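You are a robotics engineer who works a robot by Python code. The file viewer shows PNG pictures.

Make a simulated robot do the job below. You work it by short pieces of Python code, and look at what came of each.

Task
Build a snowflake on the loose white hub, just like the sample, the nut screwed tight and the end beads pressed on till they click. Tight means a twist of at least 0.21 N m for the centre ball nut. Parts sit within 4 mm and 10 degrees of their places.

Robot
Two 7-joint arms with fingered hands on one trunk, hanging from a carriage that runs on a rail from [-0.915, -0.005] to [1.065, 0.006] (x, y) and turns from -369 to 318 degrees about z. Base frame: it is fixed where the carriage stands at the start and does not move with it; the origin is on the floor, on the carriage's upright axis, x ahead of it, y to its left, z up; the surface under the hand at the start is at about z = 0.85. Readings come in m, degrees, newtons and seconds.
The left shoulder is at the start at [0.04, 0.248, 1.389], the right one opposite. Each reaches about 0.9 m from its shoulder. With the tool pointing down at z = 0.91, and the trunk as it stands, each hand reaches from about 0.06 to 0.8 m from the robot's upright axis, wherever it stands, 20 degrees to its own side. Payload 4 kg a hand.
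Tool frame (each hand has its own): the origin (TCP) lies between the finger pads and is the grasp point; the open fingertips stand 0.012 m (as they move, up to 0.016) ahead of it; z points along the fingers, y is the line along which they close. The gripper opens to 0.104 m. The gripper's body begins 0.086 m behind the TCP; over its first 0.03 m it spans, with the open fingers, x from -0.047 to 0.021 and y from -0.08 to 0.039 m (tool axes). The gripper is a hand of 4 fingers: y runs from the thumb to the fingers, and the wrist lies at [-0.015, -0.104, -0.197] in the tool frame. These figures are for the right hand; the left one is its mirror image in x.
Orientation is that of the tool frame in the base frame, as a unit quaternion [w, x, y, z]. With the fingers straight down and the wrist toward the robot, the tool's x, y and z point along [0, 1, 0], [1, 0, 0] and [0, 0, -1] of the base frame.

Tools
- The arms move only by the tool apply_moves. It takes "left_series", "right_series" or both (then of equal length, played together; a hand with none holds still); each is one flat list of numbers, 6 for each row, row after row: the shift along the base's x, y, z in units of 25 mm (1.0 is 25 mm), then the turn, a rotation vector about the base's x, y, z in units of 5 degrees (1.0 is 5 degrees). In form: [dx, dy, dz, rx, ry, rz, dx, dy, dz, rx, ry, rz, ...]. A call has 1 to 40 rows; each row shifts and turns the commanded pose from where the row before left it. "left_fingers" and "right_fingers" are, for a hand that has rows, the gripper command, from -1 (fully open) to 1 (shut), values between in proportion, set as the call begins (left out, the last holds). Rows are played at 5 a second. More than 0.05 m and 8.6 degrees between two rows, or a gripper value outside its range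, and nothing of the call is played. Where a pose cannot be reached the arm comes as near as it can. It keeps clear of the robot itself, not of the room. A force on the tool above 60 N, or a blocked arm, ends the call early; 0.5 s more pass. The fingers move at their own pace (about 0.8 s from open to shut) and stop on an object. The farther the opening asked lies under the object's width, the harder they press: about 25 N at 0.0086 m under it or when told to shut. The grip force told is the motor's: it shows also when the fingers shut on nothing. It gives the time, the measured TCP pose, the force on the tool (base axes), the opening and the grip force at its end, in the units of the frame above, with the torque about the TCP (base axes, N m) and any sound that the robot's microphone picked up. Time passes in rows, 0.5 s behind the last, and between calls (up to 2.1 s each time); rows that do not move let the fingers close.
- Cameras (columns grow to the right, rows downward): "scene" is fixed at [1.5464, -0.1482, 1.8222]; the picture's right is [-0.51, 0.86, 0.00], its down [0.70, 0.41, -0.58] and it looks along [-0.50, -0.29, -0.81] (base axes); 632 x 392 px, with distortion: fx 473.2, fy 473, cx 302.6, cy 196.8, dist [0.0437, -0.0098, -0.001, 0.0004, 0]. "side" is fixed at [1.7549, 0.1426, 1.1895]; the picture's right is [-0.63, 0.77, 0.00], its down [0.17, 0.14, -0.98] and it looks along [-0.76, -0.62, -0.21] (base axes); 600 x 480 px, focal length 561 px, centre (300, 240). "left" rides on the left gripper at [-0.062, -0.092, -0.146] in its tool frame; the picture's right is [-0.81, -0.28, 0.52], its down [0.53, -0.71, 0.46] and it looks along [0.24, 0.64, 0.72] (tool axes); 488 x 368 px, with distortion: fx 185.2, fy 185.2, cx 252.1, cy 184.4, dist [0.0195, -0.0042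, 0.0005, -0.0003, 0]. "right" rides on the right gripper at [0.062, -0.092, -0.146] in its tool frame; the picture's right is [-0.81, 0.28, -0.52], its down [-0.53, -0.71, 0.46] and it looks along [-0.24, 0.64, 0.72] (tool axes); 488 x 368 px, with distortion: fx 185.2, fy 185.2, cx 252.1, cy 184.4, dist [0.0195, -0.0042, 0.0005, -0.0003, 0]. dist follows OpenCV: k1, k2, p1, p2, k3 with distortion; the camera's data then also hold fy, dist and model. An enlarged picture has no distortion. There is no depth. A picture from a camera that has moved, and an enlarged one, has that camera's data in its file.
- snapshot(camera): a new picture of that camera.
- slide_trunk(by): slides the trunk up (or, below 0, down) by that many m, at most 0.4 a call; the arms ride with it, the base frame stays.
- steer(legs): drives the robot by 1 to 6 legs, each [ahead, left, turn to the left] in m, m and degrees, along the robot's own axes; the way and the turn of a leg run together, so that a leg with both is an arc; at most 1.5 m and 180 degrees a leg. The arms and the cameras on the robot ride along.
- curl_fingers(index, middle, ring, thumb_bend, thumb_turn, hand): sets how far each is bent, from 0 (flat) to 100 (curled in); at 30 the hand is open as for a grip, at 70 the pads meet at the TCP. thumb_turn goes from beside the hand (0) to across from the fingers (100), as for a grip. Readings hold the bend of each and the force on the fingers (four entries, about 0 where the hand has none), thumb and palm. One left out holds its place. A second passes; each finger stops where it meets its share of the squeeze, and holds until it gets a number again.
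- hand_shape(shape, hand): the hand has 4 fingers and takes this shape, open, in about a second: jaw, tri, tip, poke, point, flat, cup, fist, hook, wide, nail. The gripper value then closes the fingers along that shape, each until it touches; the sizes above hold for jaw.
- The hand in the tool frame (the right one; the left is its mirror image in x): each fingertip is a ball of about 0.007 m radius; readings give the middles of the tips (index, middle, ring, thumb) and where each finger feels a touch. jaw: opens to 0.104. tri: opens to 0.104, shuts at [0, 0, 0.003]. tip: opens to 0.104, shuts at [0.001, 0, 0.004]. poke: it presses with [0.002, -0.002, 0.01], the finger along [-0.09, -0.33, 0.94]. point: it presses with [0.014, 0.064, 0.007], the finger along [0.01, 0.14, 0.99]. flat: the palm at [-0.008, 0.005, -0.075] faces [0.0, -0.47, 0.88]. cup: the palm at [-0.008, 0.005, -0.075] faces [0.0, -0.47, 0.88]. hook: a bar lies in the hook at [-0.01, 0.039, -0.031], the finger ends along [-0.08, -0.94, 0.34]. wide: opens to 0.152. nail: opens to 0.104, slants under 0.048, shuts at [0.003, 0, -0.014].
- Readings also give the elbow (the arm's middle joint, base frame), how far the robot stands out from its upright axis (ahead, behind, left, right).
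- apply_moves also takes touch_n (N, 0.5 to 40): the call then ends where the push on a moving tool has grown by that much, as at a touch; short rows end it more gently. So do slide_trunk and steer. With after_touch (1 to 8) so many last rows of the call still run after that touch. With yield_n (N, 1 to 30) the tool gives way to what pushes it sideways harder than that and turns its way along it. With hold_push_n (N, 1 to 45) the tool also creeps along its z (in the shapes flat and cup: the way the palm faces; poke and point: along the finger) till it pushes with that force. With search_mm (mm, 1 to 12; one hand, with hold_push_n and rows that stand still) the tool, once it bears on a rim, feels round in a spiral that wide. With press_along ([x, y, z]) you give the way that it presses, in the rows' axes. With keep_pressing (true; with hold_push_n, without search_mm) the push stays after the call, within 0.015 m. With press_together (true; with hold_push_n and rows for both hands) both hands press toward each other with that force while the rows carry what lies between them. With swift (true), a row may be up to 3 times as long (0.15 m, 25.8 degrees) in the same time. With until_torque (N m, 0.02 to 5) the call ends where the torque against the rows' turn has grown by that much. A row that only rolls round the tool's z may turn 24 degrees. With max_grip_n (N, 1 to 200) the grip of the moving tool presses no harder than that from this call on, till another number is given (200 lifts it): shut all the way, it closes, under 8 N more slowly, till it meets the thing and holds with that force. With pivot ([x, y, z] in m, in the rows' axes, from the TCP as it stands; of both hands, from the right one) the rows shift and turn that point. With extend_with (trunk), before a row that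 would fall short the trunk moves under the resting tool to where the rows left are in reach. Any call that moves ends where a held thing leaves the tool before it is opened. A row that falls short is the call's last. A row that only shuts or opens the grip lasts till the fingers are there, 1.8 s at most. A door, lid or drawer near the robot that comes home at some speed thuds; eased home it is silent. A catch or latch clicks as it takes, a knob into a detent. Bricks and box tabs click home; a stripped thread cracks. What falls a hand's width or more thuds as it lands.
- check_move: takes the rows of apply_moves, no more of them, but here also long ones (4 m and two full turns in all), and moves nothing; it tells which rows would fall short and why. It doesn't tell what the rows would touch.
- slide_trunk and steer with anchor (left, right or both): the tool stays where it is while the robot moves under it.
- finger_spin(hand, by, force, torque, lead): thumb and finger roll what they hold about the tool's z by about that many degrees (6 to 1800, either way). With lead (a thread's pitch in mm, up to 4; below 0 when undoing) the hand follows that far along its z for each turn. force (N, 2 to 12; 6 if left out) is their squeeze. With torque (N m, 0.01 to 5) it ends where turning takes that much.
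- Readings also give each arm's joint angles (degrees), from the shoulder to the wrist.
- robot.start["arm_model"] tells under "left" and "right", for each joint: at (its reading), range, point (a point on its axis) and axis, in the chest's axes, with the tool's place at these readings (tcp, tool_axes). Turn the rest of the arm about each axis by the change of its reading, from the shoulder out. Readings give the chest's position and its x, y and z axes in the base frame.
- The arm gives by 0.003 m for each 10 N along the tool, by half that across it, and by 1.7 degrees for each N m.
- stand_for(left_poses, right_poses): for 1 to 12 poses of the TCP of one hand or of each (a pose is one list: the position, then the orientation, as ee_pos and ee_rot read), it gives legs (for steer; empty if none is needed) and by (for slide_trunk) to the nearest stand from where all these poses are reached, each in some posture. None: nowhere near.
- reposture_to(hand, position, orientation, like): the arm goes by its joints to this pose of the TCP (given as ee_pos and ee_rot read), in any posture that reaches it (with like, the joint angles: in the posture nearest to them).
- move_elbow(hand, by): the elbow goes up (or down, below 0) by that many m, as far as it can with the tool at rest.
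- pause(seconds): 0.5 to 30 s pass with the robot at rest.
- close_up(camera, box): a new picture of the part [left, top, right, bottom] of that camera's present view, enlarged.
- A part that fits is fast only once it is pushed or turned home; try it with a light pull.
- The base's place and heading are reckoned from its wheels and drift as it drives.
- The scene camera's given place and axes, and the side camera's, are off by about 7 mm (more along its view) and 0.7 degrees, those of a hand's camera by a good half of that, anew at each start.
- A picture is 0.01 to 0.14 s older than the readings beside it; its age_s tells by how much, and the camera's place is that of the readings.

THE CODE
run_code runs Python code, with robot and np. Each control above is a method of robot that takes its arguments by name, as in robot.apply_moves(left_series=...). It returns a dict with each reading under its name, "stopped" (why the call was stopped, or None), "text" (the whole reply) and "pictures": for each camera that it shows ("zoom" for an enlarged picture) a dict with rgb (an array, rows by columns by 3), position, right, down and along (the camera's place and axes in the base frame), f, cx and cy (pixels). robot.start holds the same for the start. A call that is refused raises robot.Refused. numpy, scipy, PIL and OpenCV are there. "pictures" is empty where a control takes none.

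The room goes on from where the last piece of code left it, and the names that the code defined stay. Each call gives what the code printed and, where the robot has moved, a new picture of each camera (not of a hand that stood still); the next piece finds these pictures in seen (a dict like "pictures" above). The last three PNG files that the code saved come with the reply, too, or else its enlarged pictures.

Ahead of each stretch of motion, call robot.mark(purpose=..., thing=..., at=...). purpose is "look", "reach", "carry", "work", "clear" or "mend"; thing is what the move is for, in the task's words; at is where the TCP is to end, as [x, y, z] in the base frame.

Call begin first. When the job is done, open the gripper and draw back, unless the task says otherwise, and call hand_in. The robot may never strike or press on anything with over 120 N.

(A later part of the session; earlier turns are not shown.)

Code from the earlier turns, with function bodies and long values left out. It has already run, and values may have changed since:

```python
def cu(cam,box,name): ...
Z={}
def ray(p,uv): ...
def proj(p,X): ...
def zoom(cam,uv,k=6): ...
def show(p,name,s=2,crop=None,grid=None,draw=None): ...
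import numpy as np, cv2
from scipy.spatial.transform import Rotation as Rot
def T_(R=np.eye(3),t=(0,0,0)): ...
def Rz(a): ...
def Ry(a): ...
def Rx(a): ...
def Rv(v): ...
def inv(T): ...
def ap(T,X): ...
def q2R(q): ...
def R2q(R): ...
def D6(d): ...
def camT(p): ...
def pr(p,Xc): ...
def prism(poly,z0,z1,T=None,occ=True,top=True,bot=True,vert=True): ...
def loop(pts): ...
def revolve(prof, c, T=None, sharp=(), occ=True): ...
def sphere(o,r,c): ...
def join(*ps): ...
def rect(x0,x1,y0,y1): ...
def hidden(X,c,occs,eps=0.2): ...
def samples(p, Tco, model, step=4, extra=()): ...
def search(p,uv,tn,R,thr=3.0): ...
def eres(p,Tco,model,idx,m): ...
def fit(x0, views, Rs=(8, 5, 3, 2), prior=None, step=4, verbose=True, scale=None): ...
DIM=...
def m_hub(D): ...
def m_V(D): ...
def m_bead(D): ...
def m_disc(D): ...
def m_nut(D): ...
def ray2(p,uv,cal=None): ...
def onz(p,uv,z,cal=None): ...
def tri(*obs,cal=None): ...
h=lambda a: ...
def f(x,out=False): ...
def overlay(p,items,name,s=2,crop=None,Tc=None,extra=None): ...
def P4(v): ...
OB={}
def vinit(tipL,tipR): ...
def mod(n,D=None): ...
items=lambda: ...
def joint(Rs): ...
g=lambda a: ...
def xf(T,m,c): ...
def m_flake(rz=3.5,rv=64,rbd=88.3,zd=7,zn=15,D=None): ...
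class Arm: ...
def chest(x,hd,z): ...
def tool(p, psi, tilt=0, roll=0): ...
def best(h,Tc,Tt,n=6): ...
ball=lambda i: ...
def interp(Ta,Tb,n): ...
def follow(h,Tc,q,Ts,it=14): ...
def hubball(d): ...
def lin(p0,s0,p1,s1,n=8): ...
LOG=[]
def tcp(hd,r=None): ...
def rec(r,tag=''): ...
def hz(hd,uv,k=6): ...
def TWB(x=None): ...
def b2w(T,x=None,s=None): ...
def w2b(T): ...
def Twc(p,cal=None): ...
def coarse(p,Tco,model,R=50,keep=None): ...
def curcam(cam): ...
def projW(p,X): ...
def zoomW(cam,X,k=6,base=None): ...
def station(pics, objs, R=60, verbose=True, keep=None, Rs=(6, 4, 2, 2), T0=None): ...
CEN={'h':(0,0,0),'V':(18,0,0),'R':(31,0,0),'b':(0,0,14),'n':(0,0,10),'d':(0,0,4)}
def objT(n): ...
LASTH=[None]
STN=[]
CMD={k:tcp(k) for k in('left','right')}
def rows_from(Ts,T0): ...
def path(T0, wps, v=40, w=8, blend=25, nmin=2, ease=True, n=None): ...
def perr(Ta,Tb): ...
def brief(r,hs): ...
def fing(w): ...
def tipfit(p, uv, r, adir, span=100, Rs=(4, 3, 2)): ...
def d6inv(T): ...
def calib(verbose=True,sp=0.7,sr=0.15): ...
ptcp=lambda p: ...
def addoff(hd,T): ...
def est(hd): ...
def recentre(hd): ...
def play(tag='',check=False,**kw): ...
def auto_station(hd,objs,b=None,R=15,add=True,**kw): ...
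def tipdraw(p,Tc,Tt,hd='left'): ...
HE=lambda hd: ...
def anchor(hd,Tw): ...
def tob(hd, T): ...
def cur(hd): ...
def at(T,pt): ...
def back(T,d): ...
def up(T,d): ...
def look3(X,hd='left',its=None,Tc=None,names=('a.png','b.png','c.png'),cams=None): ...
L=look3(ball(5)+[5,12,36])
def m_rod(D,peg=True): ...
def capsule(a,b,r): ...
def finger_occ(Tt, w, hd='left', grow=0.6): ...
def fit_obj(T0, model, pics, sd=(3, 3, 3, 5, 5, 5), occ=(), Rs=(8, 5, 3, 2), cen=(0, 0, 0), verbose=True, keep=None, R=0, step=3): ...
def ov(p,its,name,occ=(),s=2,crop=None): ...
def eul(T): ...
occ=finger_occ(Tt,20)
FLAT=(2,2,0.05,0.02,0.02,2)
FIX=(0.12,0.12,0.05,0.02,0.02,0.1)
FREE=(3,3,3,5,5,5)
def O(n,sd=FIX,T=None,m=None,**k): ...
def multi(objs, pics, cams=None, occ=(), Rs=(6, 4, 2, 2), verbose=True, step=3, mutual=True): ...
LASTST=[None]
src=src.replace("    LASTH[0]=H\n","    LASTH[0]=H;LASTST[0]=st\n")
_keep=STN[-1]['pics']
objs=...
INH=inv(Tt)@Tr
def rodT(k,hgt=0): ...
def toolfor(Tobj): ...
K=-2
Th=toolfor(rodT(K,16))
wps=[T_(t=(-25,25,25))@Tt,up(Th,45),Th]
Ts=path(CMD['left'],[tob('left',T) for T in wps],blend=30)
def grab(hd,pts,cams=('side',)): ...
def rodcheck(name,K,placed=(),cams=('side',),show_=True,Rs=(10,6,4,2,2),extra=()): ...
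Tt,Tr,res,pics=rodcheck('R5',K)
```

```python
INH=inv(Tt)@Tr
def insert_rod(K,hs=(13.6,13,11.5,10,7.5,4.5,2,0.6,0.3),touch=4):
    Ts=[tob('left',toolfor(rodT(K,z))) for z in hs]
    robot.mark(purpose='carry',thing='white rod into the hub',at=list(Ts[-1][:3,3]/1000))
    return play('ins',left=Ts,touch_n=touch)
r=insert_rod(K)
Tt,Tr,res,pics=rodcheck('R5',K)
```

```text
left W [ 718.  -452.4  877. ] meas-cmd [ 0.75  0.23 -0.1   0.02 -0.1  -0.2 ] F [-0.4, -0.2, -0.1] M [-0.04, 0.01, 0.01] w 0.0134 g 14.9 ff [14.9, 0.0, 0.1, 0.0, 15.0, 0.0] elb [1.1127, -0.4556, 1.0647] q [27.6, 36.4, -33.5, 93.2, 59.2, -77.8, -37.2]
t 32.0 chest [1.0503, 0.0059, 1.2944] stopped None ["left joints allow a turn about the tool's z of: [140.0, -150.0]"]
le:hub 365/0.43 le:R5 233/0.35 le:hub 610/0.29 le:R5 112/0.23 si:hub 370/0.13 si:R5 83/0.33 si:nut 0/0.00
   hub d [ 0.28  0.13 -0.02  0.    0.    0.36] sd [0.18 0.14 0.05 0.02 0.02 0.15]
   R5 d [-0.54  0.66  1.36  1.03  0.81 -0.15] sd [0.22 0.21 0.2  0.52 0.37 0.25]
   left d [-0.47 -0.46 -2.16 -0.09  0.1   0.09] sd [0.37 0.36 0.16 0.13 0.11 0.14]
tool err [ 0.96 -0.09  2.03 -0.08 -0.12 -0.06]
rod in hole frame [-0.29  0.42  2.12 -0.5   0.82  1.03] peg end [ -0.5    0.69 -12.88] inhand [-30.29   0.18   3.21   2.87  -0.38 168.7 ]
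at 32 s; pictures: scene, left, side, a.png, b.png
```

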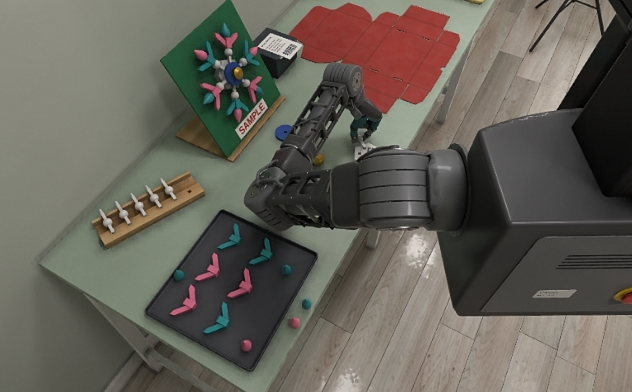

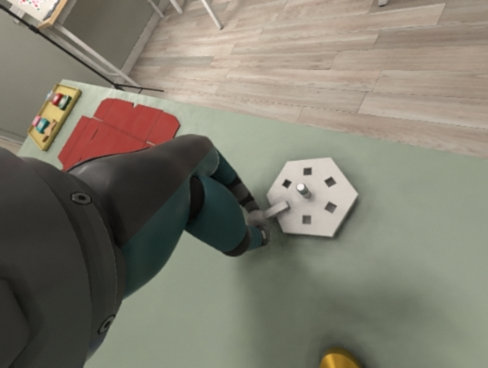

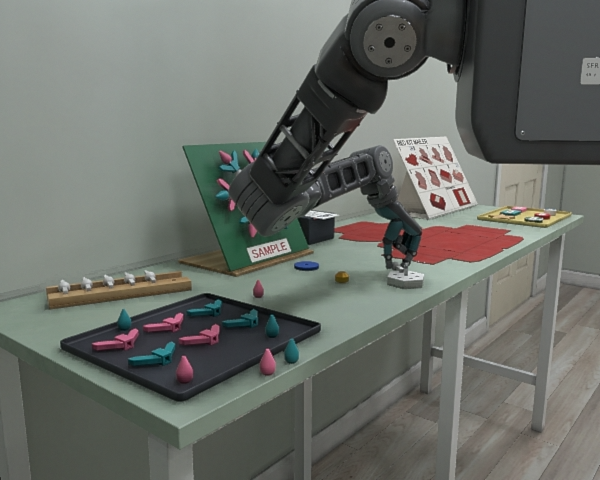

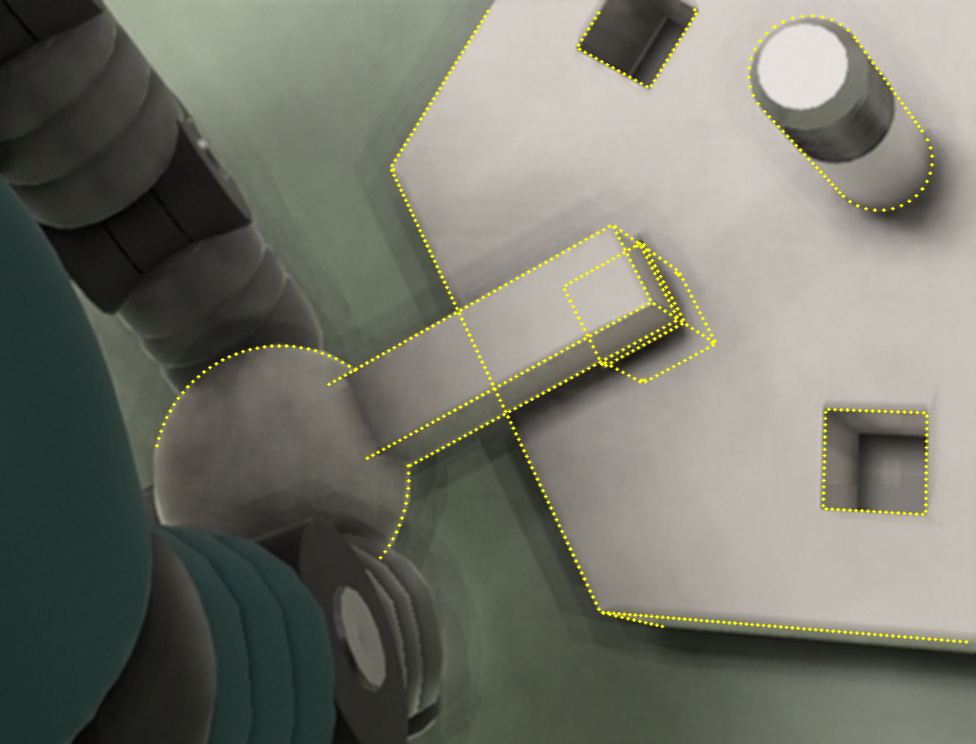

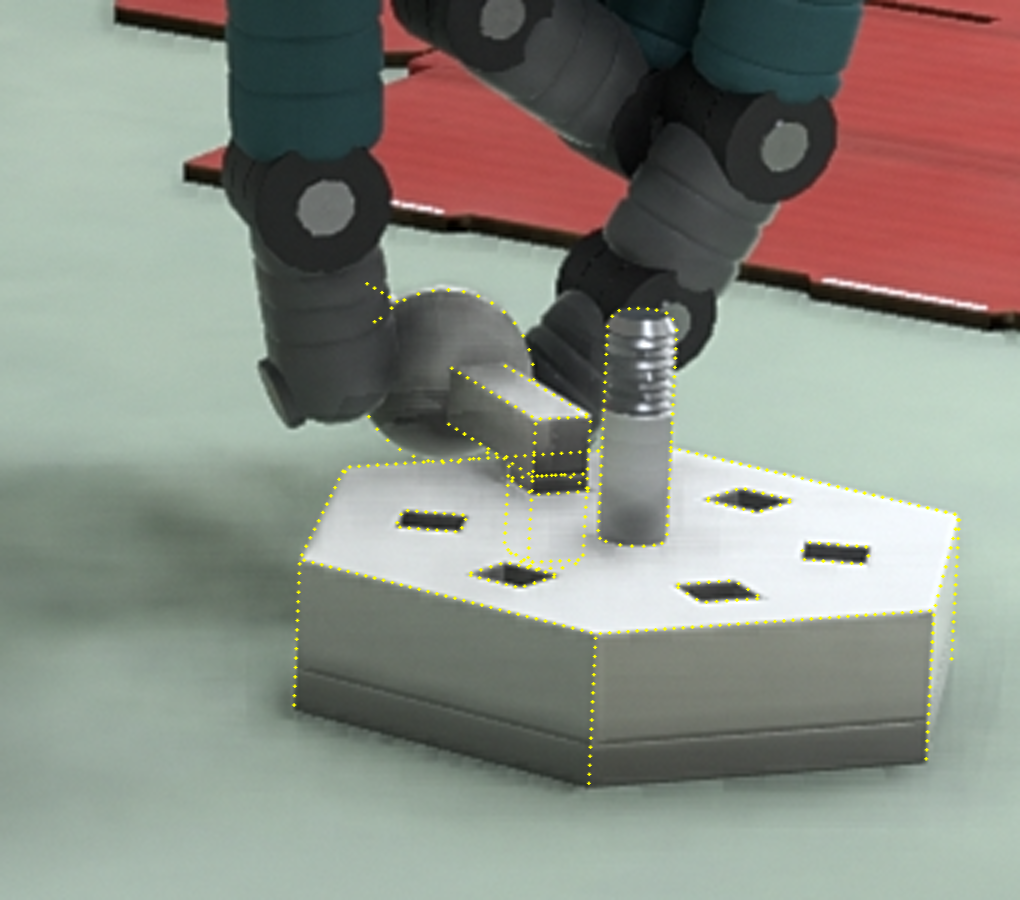

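```python
TRK=[]
def trk(tag,hd='left'):
    e=perr(cur(hd),b2w(CMD[hd]));TRK.append((tag,hd,e));print('true-cmd',tag,e.round(2))
trk('ins5')
r=play('ins',left=[up(CMD['left'],-d) for d in(1.2,2.2)],touch_n=3)
def m_rodp(hgt):  # peg only as far as it shows
    return m_rod({**DIM,'rp':max(hgt,0.1)+1.3}) if hgt>1.5 else m_rod(DIM,False)
def rodcheck(name,K,placed=(),cams=('side',),show_=True,Rs=(10,6,4,2,2),extra=(),tag=''):
    Tt=cur('left');Tr=Tt@INH;Hc=objT('hub')[:3,3];hgt=(inv(rodT(K))@Tr)[2,3];m=m_rod(DIM) if hgt>11 else m_rodp(hgt)
    pics=grab('left',[ap(Tr,(12,0,-3)),Hc+(Hc-ap(Tr,(0,0,0)))*[.4,.4,0]]+list(extra),cams);occ=finger_occ(Tt,20)
    objs=[O('hub',(.7,.7,.05,.02,.02,.7)),O(name,(2,2,2,2,2,2),Tr,m),O('nut')]+[O(n,(.7,.7,.3,1,1,3),m=m_rod(DIM,False)) for n in placed]
    res=multi(objs,pics,{'left':(Tt@HE('left'),(1.5,1.5,1.5,.3,.3,.3))},occ,Rs)
    OB['hub']=res['hub']
    for n in placed: OB[n]=res[n]
    Tt=res['left']@inv(HE('left'));print('tool err',perr(Tt,cur('left')).round(2));anchor('left',Tt);trk(tag)
    Tr=res[name];E=inv(rodT(K))@Tr;print('rod in hole frame',eul(E),'peg end',ap(E,(0,0,-15)).round(2),'inhand',eul(inv(Tt)@Tr))
    if show_:
        its=[(Tr,m),(res['hub'],mod('hub'))]+[(res[n],m_rod(DIM,False)) for n in placed]
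        ov(pics[0],its,'a.png',occ,1.5);ov(pics[-1],its,'b.png',occ,2,(100,60,500,400))
    return Tt,Tr,res,pics
Tt,Tr,res,pics=rodcheck('R5',K,tag='ins5b')
```

```text
true-cmd ins5 [-0.48 -0.5  -0.33 -0.2  -0.04 -0.32]
left W [ 718.  -451.6  874.6] meas-cmd [ 0.75  1.03 -0.3   0.02 -0.1  -0.2 ] F [0.2, -0.4, -0.2] M [-0.02, -0.02, -0.03] w 0.0135 g 14.3 ff [14.7, 0.0, 0.0, 0.1, 15.2, 0.0] elb [1.1114, -0.4547, 1.067] q [27.5, 36.3, -33.6, 92.9, 59.1, -77.6, -37.4]
t 32.7 chest [1.0503, 0.0059, 1.2944] stopped None ["left joints allow a turn about the tool's z of: [140.0, -160.0]"]
le:hub 360/0.41 le:R5 226/0.37 le:hub 601/0.28 le:R5 112/0.40 si:hub 367/0.15 si:R5 76/0.57 si:nut 0/0.00
   hub d [ 0.51 -0.31 -0.01 -0.    0.    0.55] sd [0.19 0.14 0.05 0.02 0.02 0.15]
   R5 d [-0.02  0.7  -0.43  0.66  1.5  -0.03] sd [0.23 0.22 0.22 0.49 0.44 0.26]
   left d [-0.11  0.52 -0.2  -0.07  0.06 -0.04] sd [0.35 0.35 0.16 0.12 0.1  0.13]
tool err [ 0.46 -0.64 -0.05 -0.01 -0.09  0.05]
true-cmd ins5b [-0.02 -1.14 -0.38 -0.21 -0.12 -0.26]
rod in hole frame [-0.27  0.44  0.54 -0.99  1.51  0.81] peg end [ -0.66   0.66 -14.45] inhand [-30.49  -0.07   2.61   3.    -1.02 168.4 ]
at 33 s; pictures: scene, side, a.png, b.png
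```

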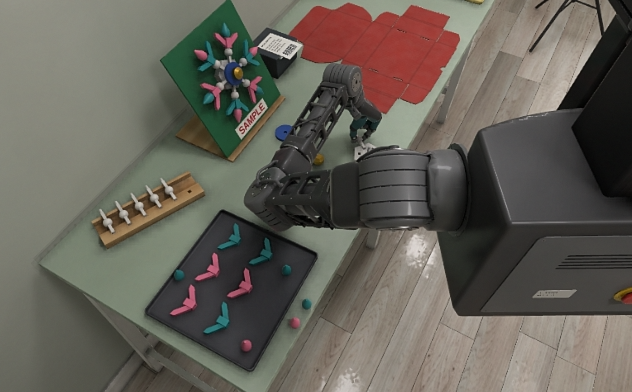

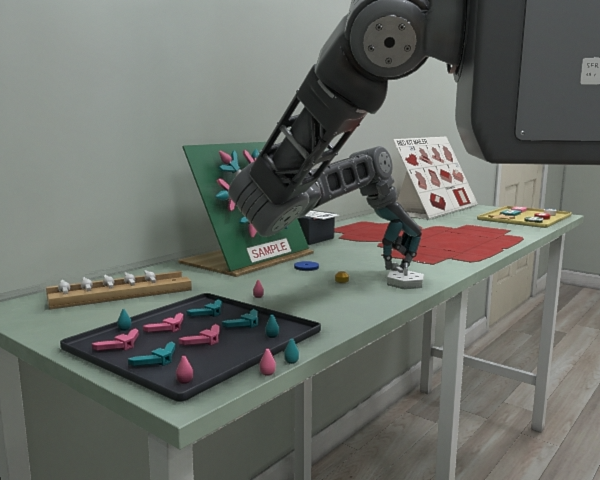

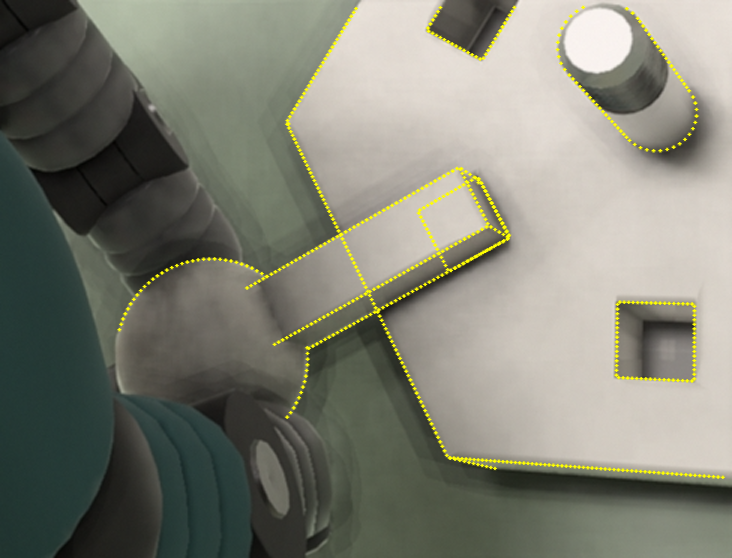

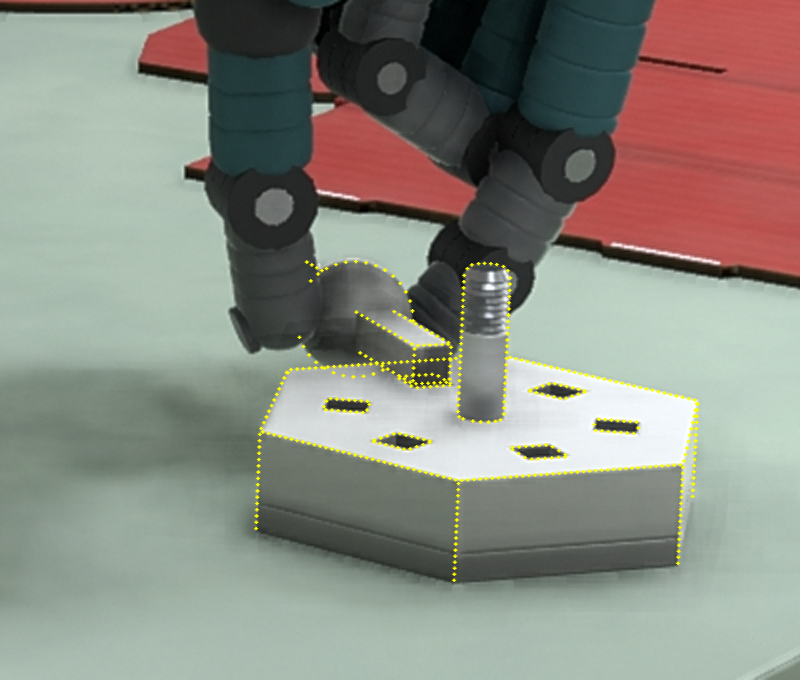

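```python
OB['R5']=Tr
_path=path
def path(T0,wps,v=42,w=8,blend=25,acc=(0.15,0.4,0.7),dec=(0.06,0.18,0.4,0.7),n=None):
    F=[T0]+_path(T0,wps,v=v,w=w,blend=blend,ease=False,n=400)
    d=[max(np.linalg.norm(b[:3,3]-a[:3,3])/v,np.degrees(Rot.from_matrix(b[:3,:3]@a[:3,:3].T).magnitude())/w) for a,b in zip(F[:-1],F[1:])];S=sum(d)
    def prof(n): return np.array([min(acc[i] if i<len(acc) else 1,dec[n-1-i] if n-1-i<len(dec) else 1) for i in range(n)])
    if n is None:
        n=1
        while prof(n).sum()<S:n+=1
    sp=prof(n);u=np.cumsum(sp)/sp.sum()*400;out=[]
    for t in u:
        i=min(int(t),399);a,b=F[i],F[i+1];f=t-i
        out.append(T_(Rot.from_rotvec(Rot.from_matrix(b[:3,:3]@a[:3,:3].T).as_rotvec()*f).as_matrix()@a[:3,:3],a[:3,3]*(1-f)+b[:3,3]*f))
    return out
TRK[:]=[('h5','left',np.array([-.1,.1,-.6,0,.1,-.2])),('carry','left',np.array([-1.44,-.4,-2.36,-.1,.1,-.26]))]+TRK
def meanoff(hd,n=8):
    e=[t[2] for t in TRK if t[1]==hd][-n:];return np.mean(e,0) if e else np.zeros(6)
def relax(hd):
    o=meanoff(hd);T=b2w(CMD[hd]);anchor(hd,T_(Rv(o[3:])@T[:3,:3],T[:3,3]+o[:3]))
PB=np.array([0.3,0.9,3.0])
def ball(i): return ap(objT('R%d'%i),(DIM['rb'],0,0))
def yawof(T): return np.degrees(np.arctan2(T[1,0],T[0,0]))
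def rodgrasp(i,typ): return at(tool(ball(i),yawof(objT('R%d'%i))+(90 if typ=='A' else -90),0,12),PB)
def to_rod(i,typ,via=None,dry=False):
    T0=cur('left');relax('left');G=rodgrasp(i,typ);pre=back(G,24)
    a=back(T0,45);b=up(pre,45);mids=via(a,b) if via else []
    Ts=[CMD['left']]+path(CMD['left'],[tob('left',T) for T in [a]+mids+[b,pre]],blend=28)
    play(left=Ts,check=True)
    if dry:return Ts
    robot.mark(purpose='reach',thing='next white rod in the rack',at=list(pre[:3,3]/1000))
    return play('pre%d'%i,left=Ts,left_fingers=fing(24.5))
def rackcheck(i,rest,cams=('side','scene'),sh=True):
    Tt=cur('left');pts=[ap(objT('R%d'%j),(22,0,0)) for j in [i]+rest[:2]]
    pics=grab('left',pts,cams);occ=finger_occ(Tt,24.5);b=curcam('left');b['Twc']=Tt@HE('left');ex=[]
    for n in('bP3','VT3','VP2','bT1','VP1'):
        X=ap(objT(n),CEN[n[0]]);uv=projW(b,X)[0]
        if ap(inv(b['Twc']),X)[2]>50 and 250<uv[0]<470 and 15<uv[1]<350 and len(ex)<2: ex.append(n);pics.append(zoomW('left',X,base=b))
    for p in pics:
        if p['cam']=='side': pics.append(zoomW('side',objT('R%d'%(rest[-1] if rest else i))[:3,3]));break
    objs=[O('R%d'%j,(.7,.7,.05,.02,.02,1)) for j in [i]+rest]+[O(n) for n in ex]
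    res=multi(objs,pics,{'left':(Tt@HE('left'),(1.5,1.5,1.5,.3,.3,.3))},occ,(12,8,4,2,2))
    for j in [i]+rest: OB['R%d'%j]=res['R%d'%j]
    Tt=res['left']@inv(HE('left'));anchor('left',Tt);trk('pre%d'%i)
    if sh: ov(pics[0],[(objT('R%d'%j),mod('R')) for j in [i]+rest],'a.png',occ,1.5);ov([p for p in pics if p['cam']=='side'][0],[(objT('R%d'%j),mod('R')) for j in [i]+rest],'b.png',occ,1.5)
    return res,pics
robot.mark(purpose='clear',thing='first white rod',at=list(back(Tt,45)[:3,3]/1000))
r=to_rod(4,'B')
res,pics=rackcheck(4,[3,2,1,0],cams=('side',))
```

```text
20 rows: every row is in reach
left fingertips at the last pose, as now bent (base frame): [[1.093, -0.773, 0.894], [1.092, -0.782, 0.959], [1.087, -0.797, 0.965], [1.119, -0.784, 0.901]]
left W [1107.4 -782.2  901.2] meas-cmd [ 0.97 -0.81  0.27 -0.18  0.12 -0.17] F [0.1, 0.0, 0.2] M [-0.01, -0.02, 0.04] w 0.0225 g 0.0 ff [0.0, 0.0, 0.0, 0.0, 0.0, 0.1] elb [1.2888, -0.4948, 1.1799] q [-8.4, 68.9, 10.7, 60.6, 96.1, -80.4, -90.2]
t 37.7 chest [1.0503, 0.0059, 1.2941] stopped None ["left joints allow a turn about the tool's z of: [80.0, -280.0]"]
le:R4 161/0.28 le:R3 56/0.18 le:R4 9/0.24 le:R3 354/0.33 le:R2 0/0.00 le:R3 0/0.00 le:R2 365/0.44 le:R1 0/0.00 si:R4 89/0.60 si:R3 87/0.31 si:R2 87/0.41 si:R1 0/0.00 si:VT3 92/0.32 le:bP3 126/0.61 le:VT3 757/0.35 si:R3 0/0.00 si:R2 88/0.42 si:R1 93/0.20 si:R0 92/0.24
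   R4 d [ 0.24  0.15  0.   -0.   -0.   -0.08] sd [0.18 0.09 0.05 0.02 0.02 0.15]
   R3 d [ 0.37  0.    0.01  0.   -0.   -0.06] sd [0.19 0.07 0.05 0.02 0.02 0.06]
   R2 d [ 0.07 -0.12 -0.01  0.   -0.   -0.02] sd [0.21 0.06 0.05 0.02 0.02 0.06]
   R1 d [ 0.06 -0.06  0.    0.    0.   -0.02] sd [0.42 0.1  0.05 0.02 0.02 0.22]
   R0 d [0.13 0.03 0.   0.   0.   0.02] sd [0.41 0.09 0.05 0.02 0.02 0.19]
   left d [ 0.08  0.43 -0.78 -0.01 -0.11 -0.19] sd [0.34 0.24 0.15 0.05 0.08 0.03]
true-cmd pre4 [ 0.04 -0.91 -0.33 -0.09  0.1  -0.06]
at 38 s; pictures: scene, left, side, a.png, b.png
```

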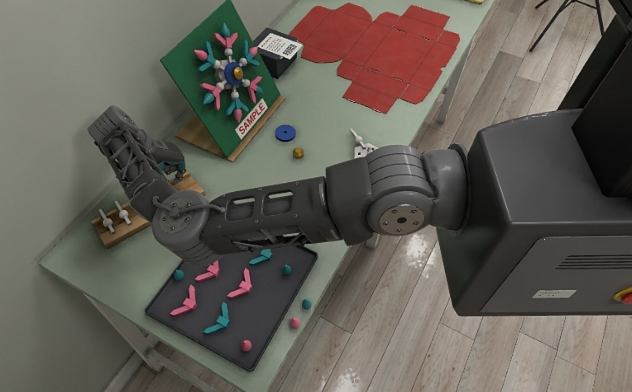

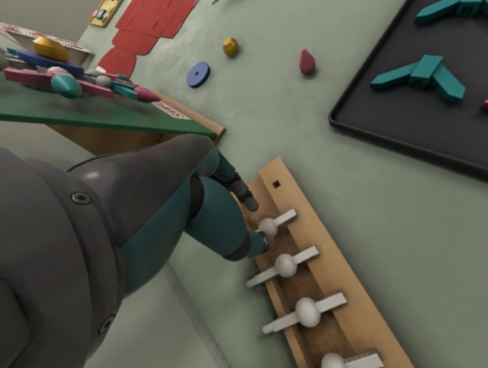

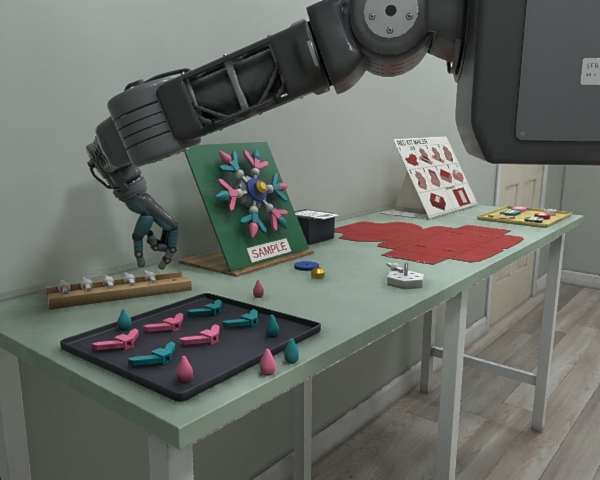

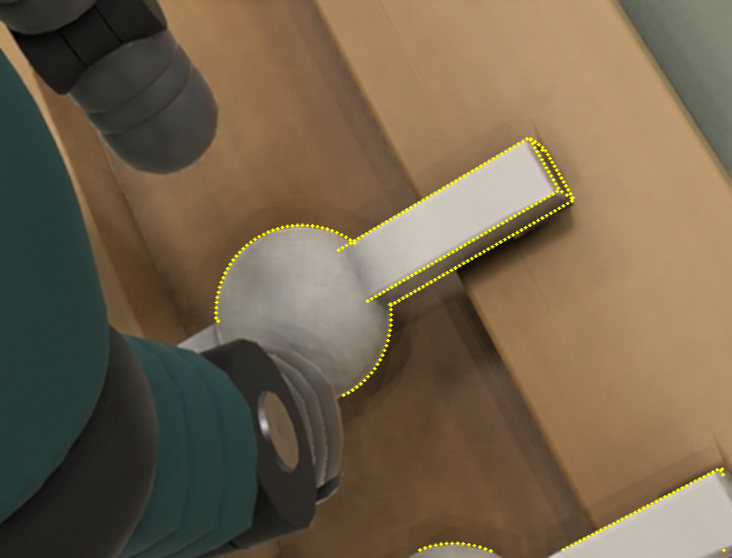

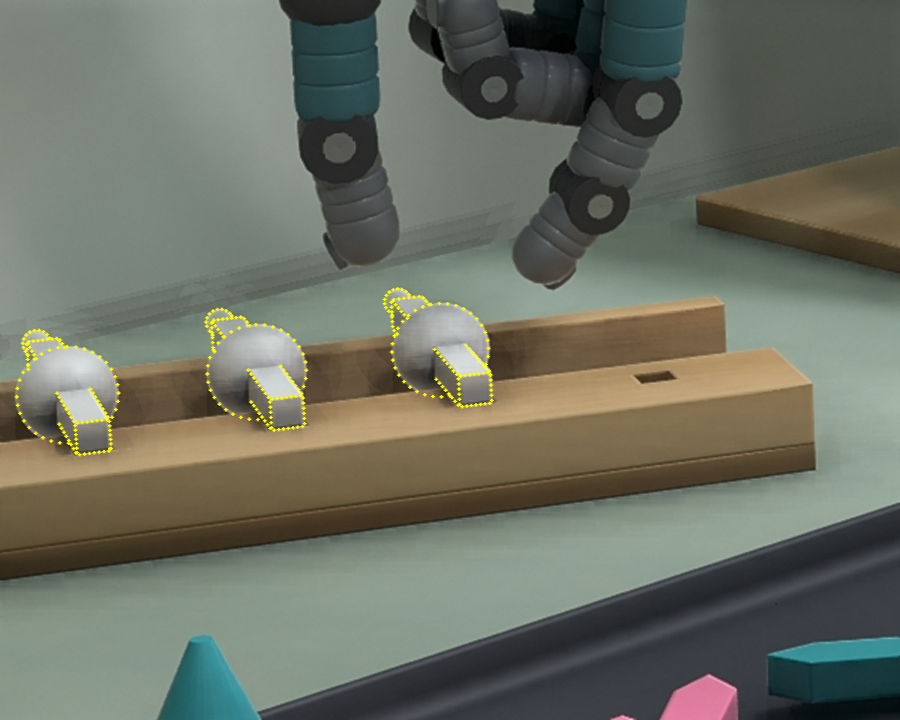

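```python
print(LOG[-1][1]['text'])
Tprev=b2w(tcp('left',LOG[-2][1]));pre=cur('left')
Ts=path(Tprev,[back(Tprev,45),up(pre,45),pre],blend=28)
for T in Ts: print(eul(T))
Z['sN']=zoom('scene',(325,150),5);Z['dN']=zoom('side',(362,272),4)
overlay(Z['sN'],[(objT(n),mod(n)) for n in('nut','disc','hub')],'a.png');overlay(Z['dN'],[(objT(n),mod(n)) for n in('nut','disc','hub')],'b.png');
```

```text
t: 37.7
left_ee_pos: [1.1062, -0.7792, 0.9019]
left_ee_rot: [0.056, -0.545, 0.832, -0.088]
left_force: [0.1, 0.0, 0.2]
left_moment: [-0.01, -0.02, 0.04]
left_width: 0.0225
left_gripper_force: 0.0
left_shape: tip
left_bend: [59.0, 93.0, 95.0, 61.0, 100.0]
left_finger forces: [0.0, 0.0, 0.0, 0.0, 0.0, 0.1]
left_fingertips: [[-0.0003, 0.0189, 0.0048], [0.0079, -0.0039, -0.0474], [0.0246, -0.0074, -0.0547], [-0.0002, -0.0194, 0.0031]]
left_joint angles: [-8.4, 68.9, 10.7, 60.6, 96.1, -80.4, -90.2]
left_elbow: [1.2888, -0.4948, 1.1799]
right_ee_pos: [0.4451, 0.2005, 1.0826]
right_ee_rot: [-0.001, 0.871, -0.491, 0.0]
right_force: [-0.7, 0.9, 0.4]
right_moment: [-0.01, -0.02, 0.0]
right_width: 0.1034
right_gripper_force: 0.1
right_shape: jaw
right_bend: [30.0, 30.0, 30.0, 30.0, 97.0]
right_finger forces: [0.0, 0.1, 0.0, 0.1, 0.1, 0.0]
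right_fingertips: [[0.006, 0.0573, 0.0033], [-0.0106, 0.0586, 0.0038], [-0.0278, 0.0586, -0.0001], [0.0001, -0.0591, 0.0019]]
right_joint angles: [-5.6, 145.4, -35.4, 124.8, 47.9, 3.9, 84.3]
right_elbow: [0.7418, 0.3446, 1.5475]
left joints allow a turn about the tool's z of: [80.0, -280.0]
trunk travel left (down, up): [-0.416, 0.347]
robot x, y, heading: [1.0478, 0.0037, -149.1]
stands out: [0.495, 0.094, 0.822, 0.544]
chest position: [1.0503, 0.0059, 1.2941]
chest axes: [[-0.8567, -0.5158, -0.0001], [0.5158, -0.8567, 0.0], [-0.0001, 0.0, 1.0]]
[ 716.96 -450.92  880.51 -123.98    0.04 -167.73]
[ 714.13 -449.02  896.23 -123.98    0.04 -167.73]
[ 723.79 -457.89  918.29 -123.61    0.04 -167.74]
[ 754.27 -483.77  921.6  -122.77    0.03 -167.77]
[ 784.9  -509.73  923.69 -121.93    0.03 -167.8 ]
[ 815.52 -535.69  925.78 -121.09    0.02 -167.83]
[ 846.15 -561.65  927.87 -120.24    0.02 -167.86]
[ 876.77 -587.61  929.95 -119.4     0.01 -167.88]
[ 907.4  -613.57  932.04 -118.56    0.01 -167.91]
[ 938.02 -639.54  934.13 -117.72    0.01 -167.94]
[ 968.65 -665.5   936.22 -116.88    0.01 -167.97]
[ 999.27 -691.46  938.31 -116.04    0.   -168.  ]
[1029.9  -717.42  940.39 -115.2     0.   -168.03]
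[1060.53 -743.38  942.48 -114.36    0.   -168.05]
[1091.15 -769.34  943.85 -113.51    0.   -168.08]
[1106.   -781.93  926.26 -113.11    0.   -168.1 ]
[1106.49 -782.35  910.26 -113.09    0.   -168.1 ]
[1106.49 -782.35  903.03 -113.09    0.   -168.1 ]
[1106.49 -782.35  900.61 -113.09    0.   -168.1 ]
at 38 s; pictures: a.png, b.png
```

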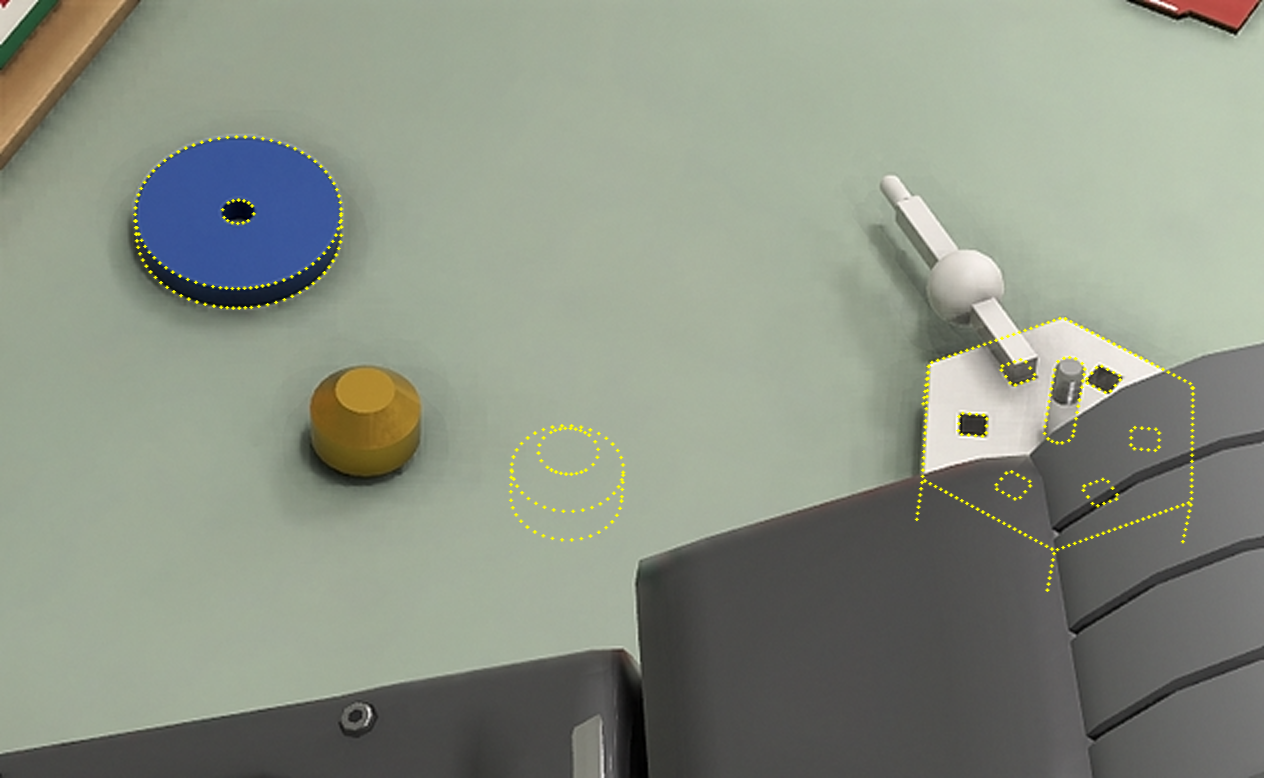

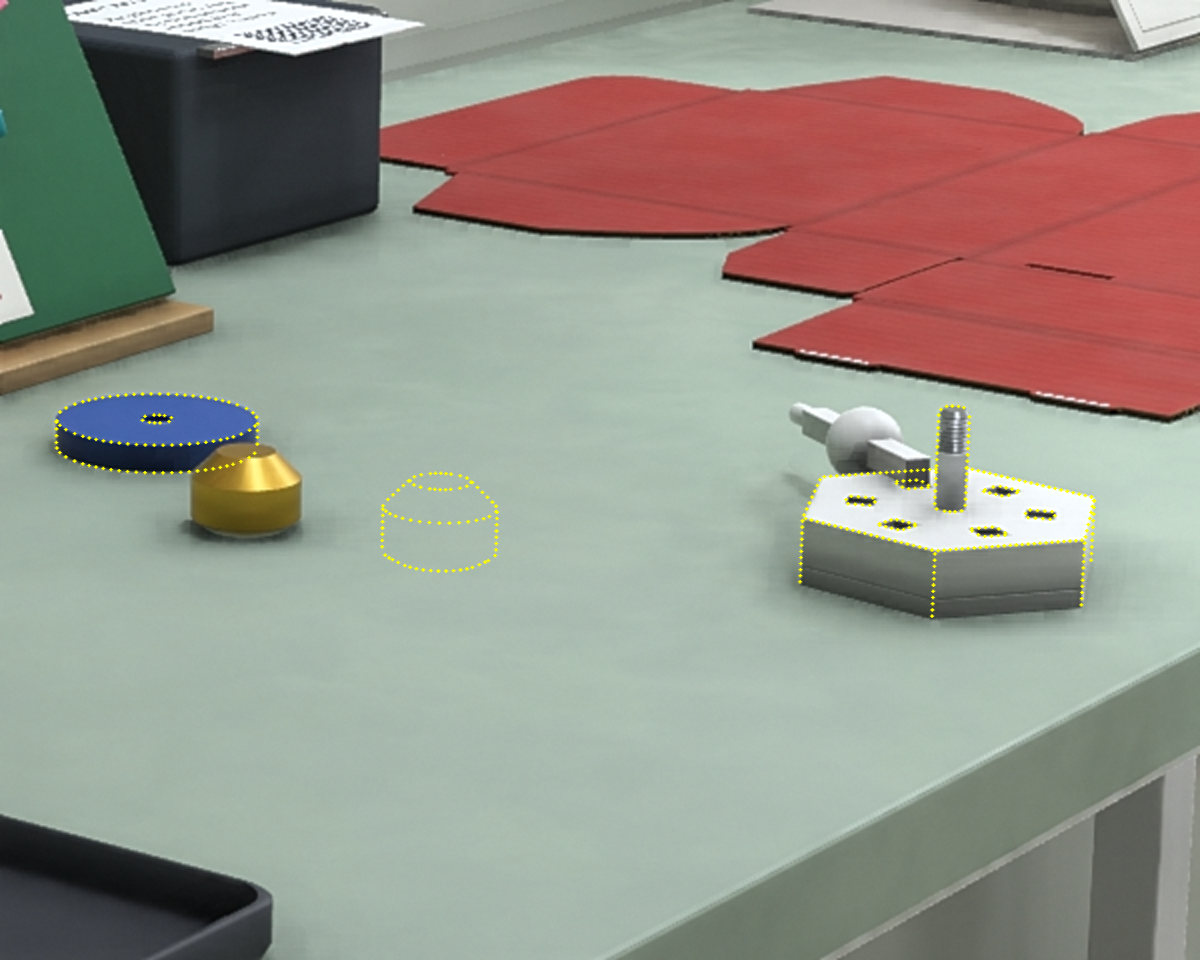

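```python
X,e=tri((Z['sN'],h((365,389))),(Z['dN'],h((246,452))));print(X,e);OB['nut']=np.array([X[0],X[1],850,0])
pics=[zoomW('scene',X),zoomW('side',X),zoomW('scene',ball(5)),zoomW('side',ball(5))]
res=multi([O('nut',FLAT),O('disc',FLAT),O('hub',(.5,.5,.05,.02,.02,.5)),O('R5',(1,1,2,3,3,3),m=m_rodp(2))],pics)
for n in('nut','disc','hub','R5'):OB[n]=res[n];print(n,eul(res[n]))
print(eul(inv(rodT(-2))@res['R5']))
ov(pics[3],[(res['R5'],m_rodp(2))],'a.png',(),4,(200,150,450,320));show(pics[3],'b.png',4,(200,150,450,320));
```

```text
[ 830.6222 -576.7629  870.3312] [ 0.0454  0.0477 -0.0552 -0.0103 -0.023   0.0821]
sc:nut 93/0.17 sc:disc 164/0.11 sc:R5 4/0.20 si:nut 112/0.20 si:disc 151/0.12 sc:nut 0/0.00 sc:hub 160/0.18 sc:R5 156/0.11 si:hub 363/0.15 si:R5 128/0.21
   nut d [ 0.73  0.62 -0.   -0.    0.    0.  ] sd [0.17 0.14 0.05 0.02 0.02 2.  ]
   disc d [ 0.02 -0.06 -0.   -0.   -0.    0.  ] sd [0.12 0.11 0.05 0.02 0.02 1.78]
   hub d [ 0.1   0.21  0.01 -0.    0.   -0.02] sd [0.12 0.09 0.04 0.02 0.02 0.19]
   R5 d [ 0.22  0.18 -0.68 -0.82  1.72  0.83] sd [0.28 0.13 0.14 1.3  0.2  0.2 ]
nut [ 831.36 -576.14  850.      0.      0.     -0.  ]
disc [ 783.09 -646.17  849.99    0.03   -0.     -0.  ]
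hub [ 747.9  -410.01  867.9    -5.8     0.01   -0.  ]
R5 [ 734.49 -428.94  872.18 -125.92    3.22    0.02]
[ 0.2   0.2   0.77 -0.12  3.23  0.02]
at 38 s; pictures: a.png, b.png
```

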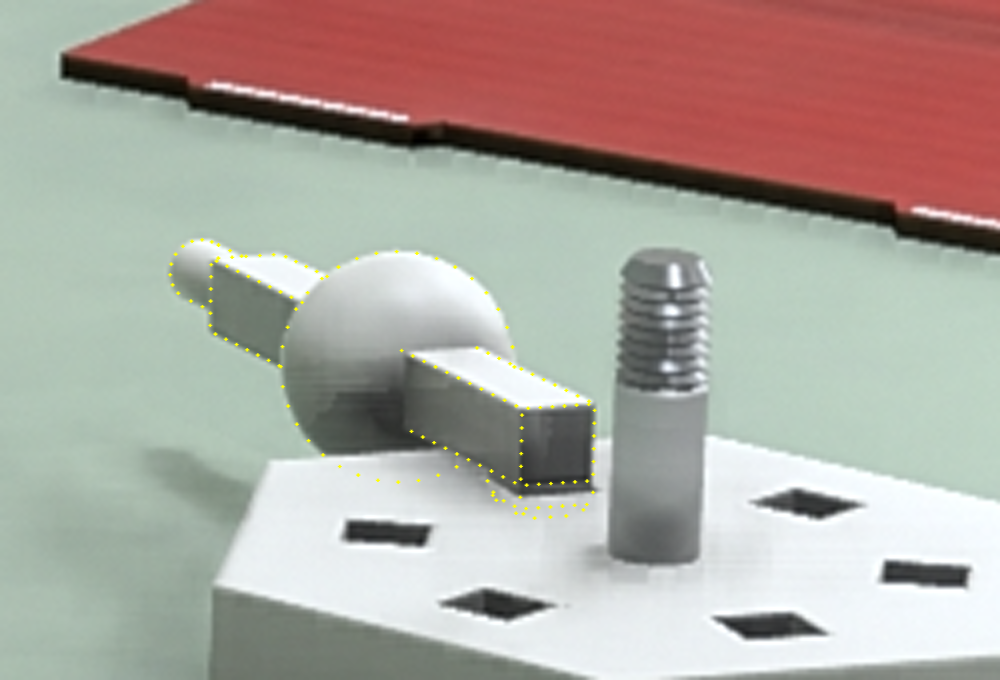

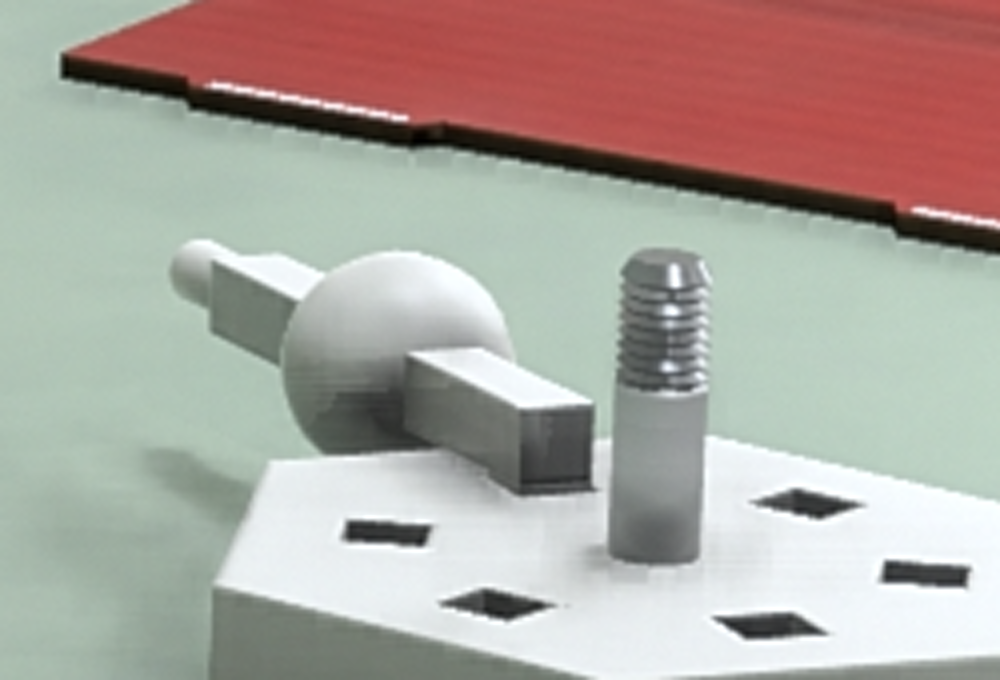

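```python
def pick_rod(i,typ):
    G=rodgrasp(i,typ)
    robot.mark(purpose='reach',thing='white rod in the rack',at=list(G[:3,3]/1000))
    r=play('down',left=path(CMD['left'],[tob('left',G)],v=11,acc=(0.4,0.8),dec=(0.12,0.35,0.7)),touch_n=5)
    assert not r['stopped']
    r=play('close',left=[CMD['left']],left_fingers=1,max_grip_n=15)
    assert 0.011<r['left_width']<0.016
    return inv(G)@objT('R%d'%i)
def carry_rod(K,mids=None,hgt=17):
    T0=cur('left');Th=toolfor(rodT(K,hgt));c0=CMD['left'];relax('left')
    lift=[up(c0,d) for d in(2,6,12,21)];a=T_(t=(-15,15,85))@T0;b=up(Th,65)
    Ts=lift+path(lift[-1],[tob('left',T) for T in [a]+(mids(a,b) if mids else [])+[b,Th]],blend=35,acc=(0.35,0.6,0.85));play(left=Ts,check=True)
    robot.mark(purpose='carry',thing='white rod',at=list(Th[:3,3]/1000))
    return play('carry',left=Ts)
INH=pick_rod(4,'B');K=-1
r=carry_rod(K)
Tt,Tr,res,pics=rodcheck('R4',K,['R5'],tag='carry4',Rs=(14,8,4,2,2))
```

```text
left W [1110.2 -781.8  875.9] meas-cmd [-0.3   1.48 -0.95 -0.08  0.11  0.11] F [-0.6, -0.1, -0.2] M [0.0, -0.01, 0.0] w 0.0225 g 0.0 ff [0.0, 0.0, 0.0, 0.0, 0.0, 0.0] elb [1.2817, -0.495, 1.167] q [-3.9, 66.6, 6.8, 56.6, 94.3, -79.5, -92.9]
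t 39.2 chest [1.0503, 0.006, 1.2941] stopped None ["left joints allow a turn about the tool's z of: [50.0, -270.0]"]
left W [1110.1 -781.8  876.1] meas-cmd [-0.4   1.48 -0.75 -0.09  0.12  0.27] F [0.6, -0.2, 0.6] M [0.03, 0.01, 0.0] w 0.0115 g 15.3 ff [14.9, 0.1, 0.0, 0.1, 15.5, 0.0] elb [1.2817, -0.495, 1.167] q [-4.0, 66.6, 6.9, 56.7, 94.3, -79.5, -92.9]
t 40.3 chest [1.0503, 0.0059, 1.2941] stopped None ["left joints allow a turn about the tool's z of: [50.0, -270.0]"]
22 rows: every row is in reach
left fingertips at the last pose, as now bent (base frame): [[0.76, -0.457, 0.885], [0.768, -0.462, 0.944], [0.776, -0.477, 0.952], [0.786, -0.446, 0.892]]
left W [ 770.4 -457.7  891.3] meas-cmd [-0.05  0.45 -1.04  0.21  0.15 -0.07] F [0.3, 0.0, 0.3] M [-0.03, 0.0, -0.04] w 0.0115 g 14.6 ff [15.6, 0.0, 0.1, 0.1, 15.9, 0.1] elb [1.1849, -0.4615, 1.0748] q [15.6, 46.4, -31.2, 113.7, 35.0, -77.1, 32.2]
t 45.3 chest [1.0503, 0.0059, 1.2939] stopped None ["left joints allow a turn about the tool's z of: [200.0, -60.0]"]
le:hub 328/0.41 le:R4 279/0.52 le:R5 128/0.38 le:hub 619/0.22 le:R4 145/0.46 le:R5 88/0.17 si:hub 354/0.14 si:R4 235/0.35 si:R5 79/0.33
   hub d [-0.09 -0.12 -0.01 -0.    0.   -0.02] sd [0.18 0.13 0.05 0.02 0.02 0.16]
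   R4 d [-1.83  0.93  0.03 -0.47  0.19 -2.02] sd [0.07 0.28 0.11 0.3  0.16 0.25]
   R5 d [-0.55 -0.04  0.03  0.25 -0.04  0.21] sd [0.23 0.19 0.14 0.52 0.29 0.26]
   left d [ 1.2  -0.62 -0.04 -0.12  0.09 -0.22] sd [0.35 0.4  0.18 0.12 0.11 0.14]
tool err [-0.16  1.54 -0.55  0.16 -0.03  0.21]
true-cmd carry4 [-0.56  0.97 -1.34  0.04 -0.01 -0.01]
rod in hole frame [-1.87  2.17 17.14 -2.    0.19 -0.48] peg end [-1.92  2.04  2.14] inhand [-30.88  -0.84   2.75   2.19   0.41 167.44]
at 45 s; pictures: scene, left, side, a.png, b.png
```

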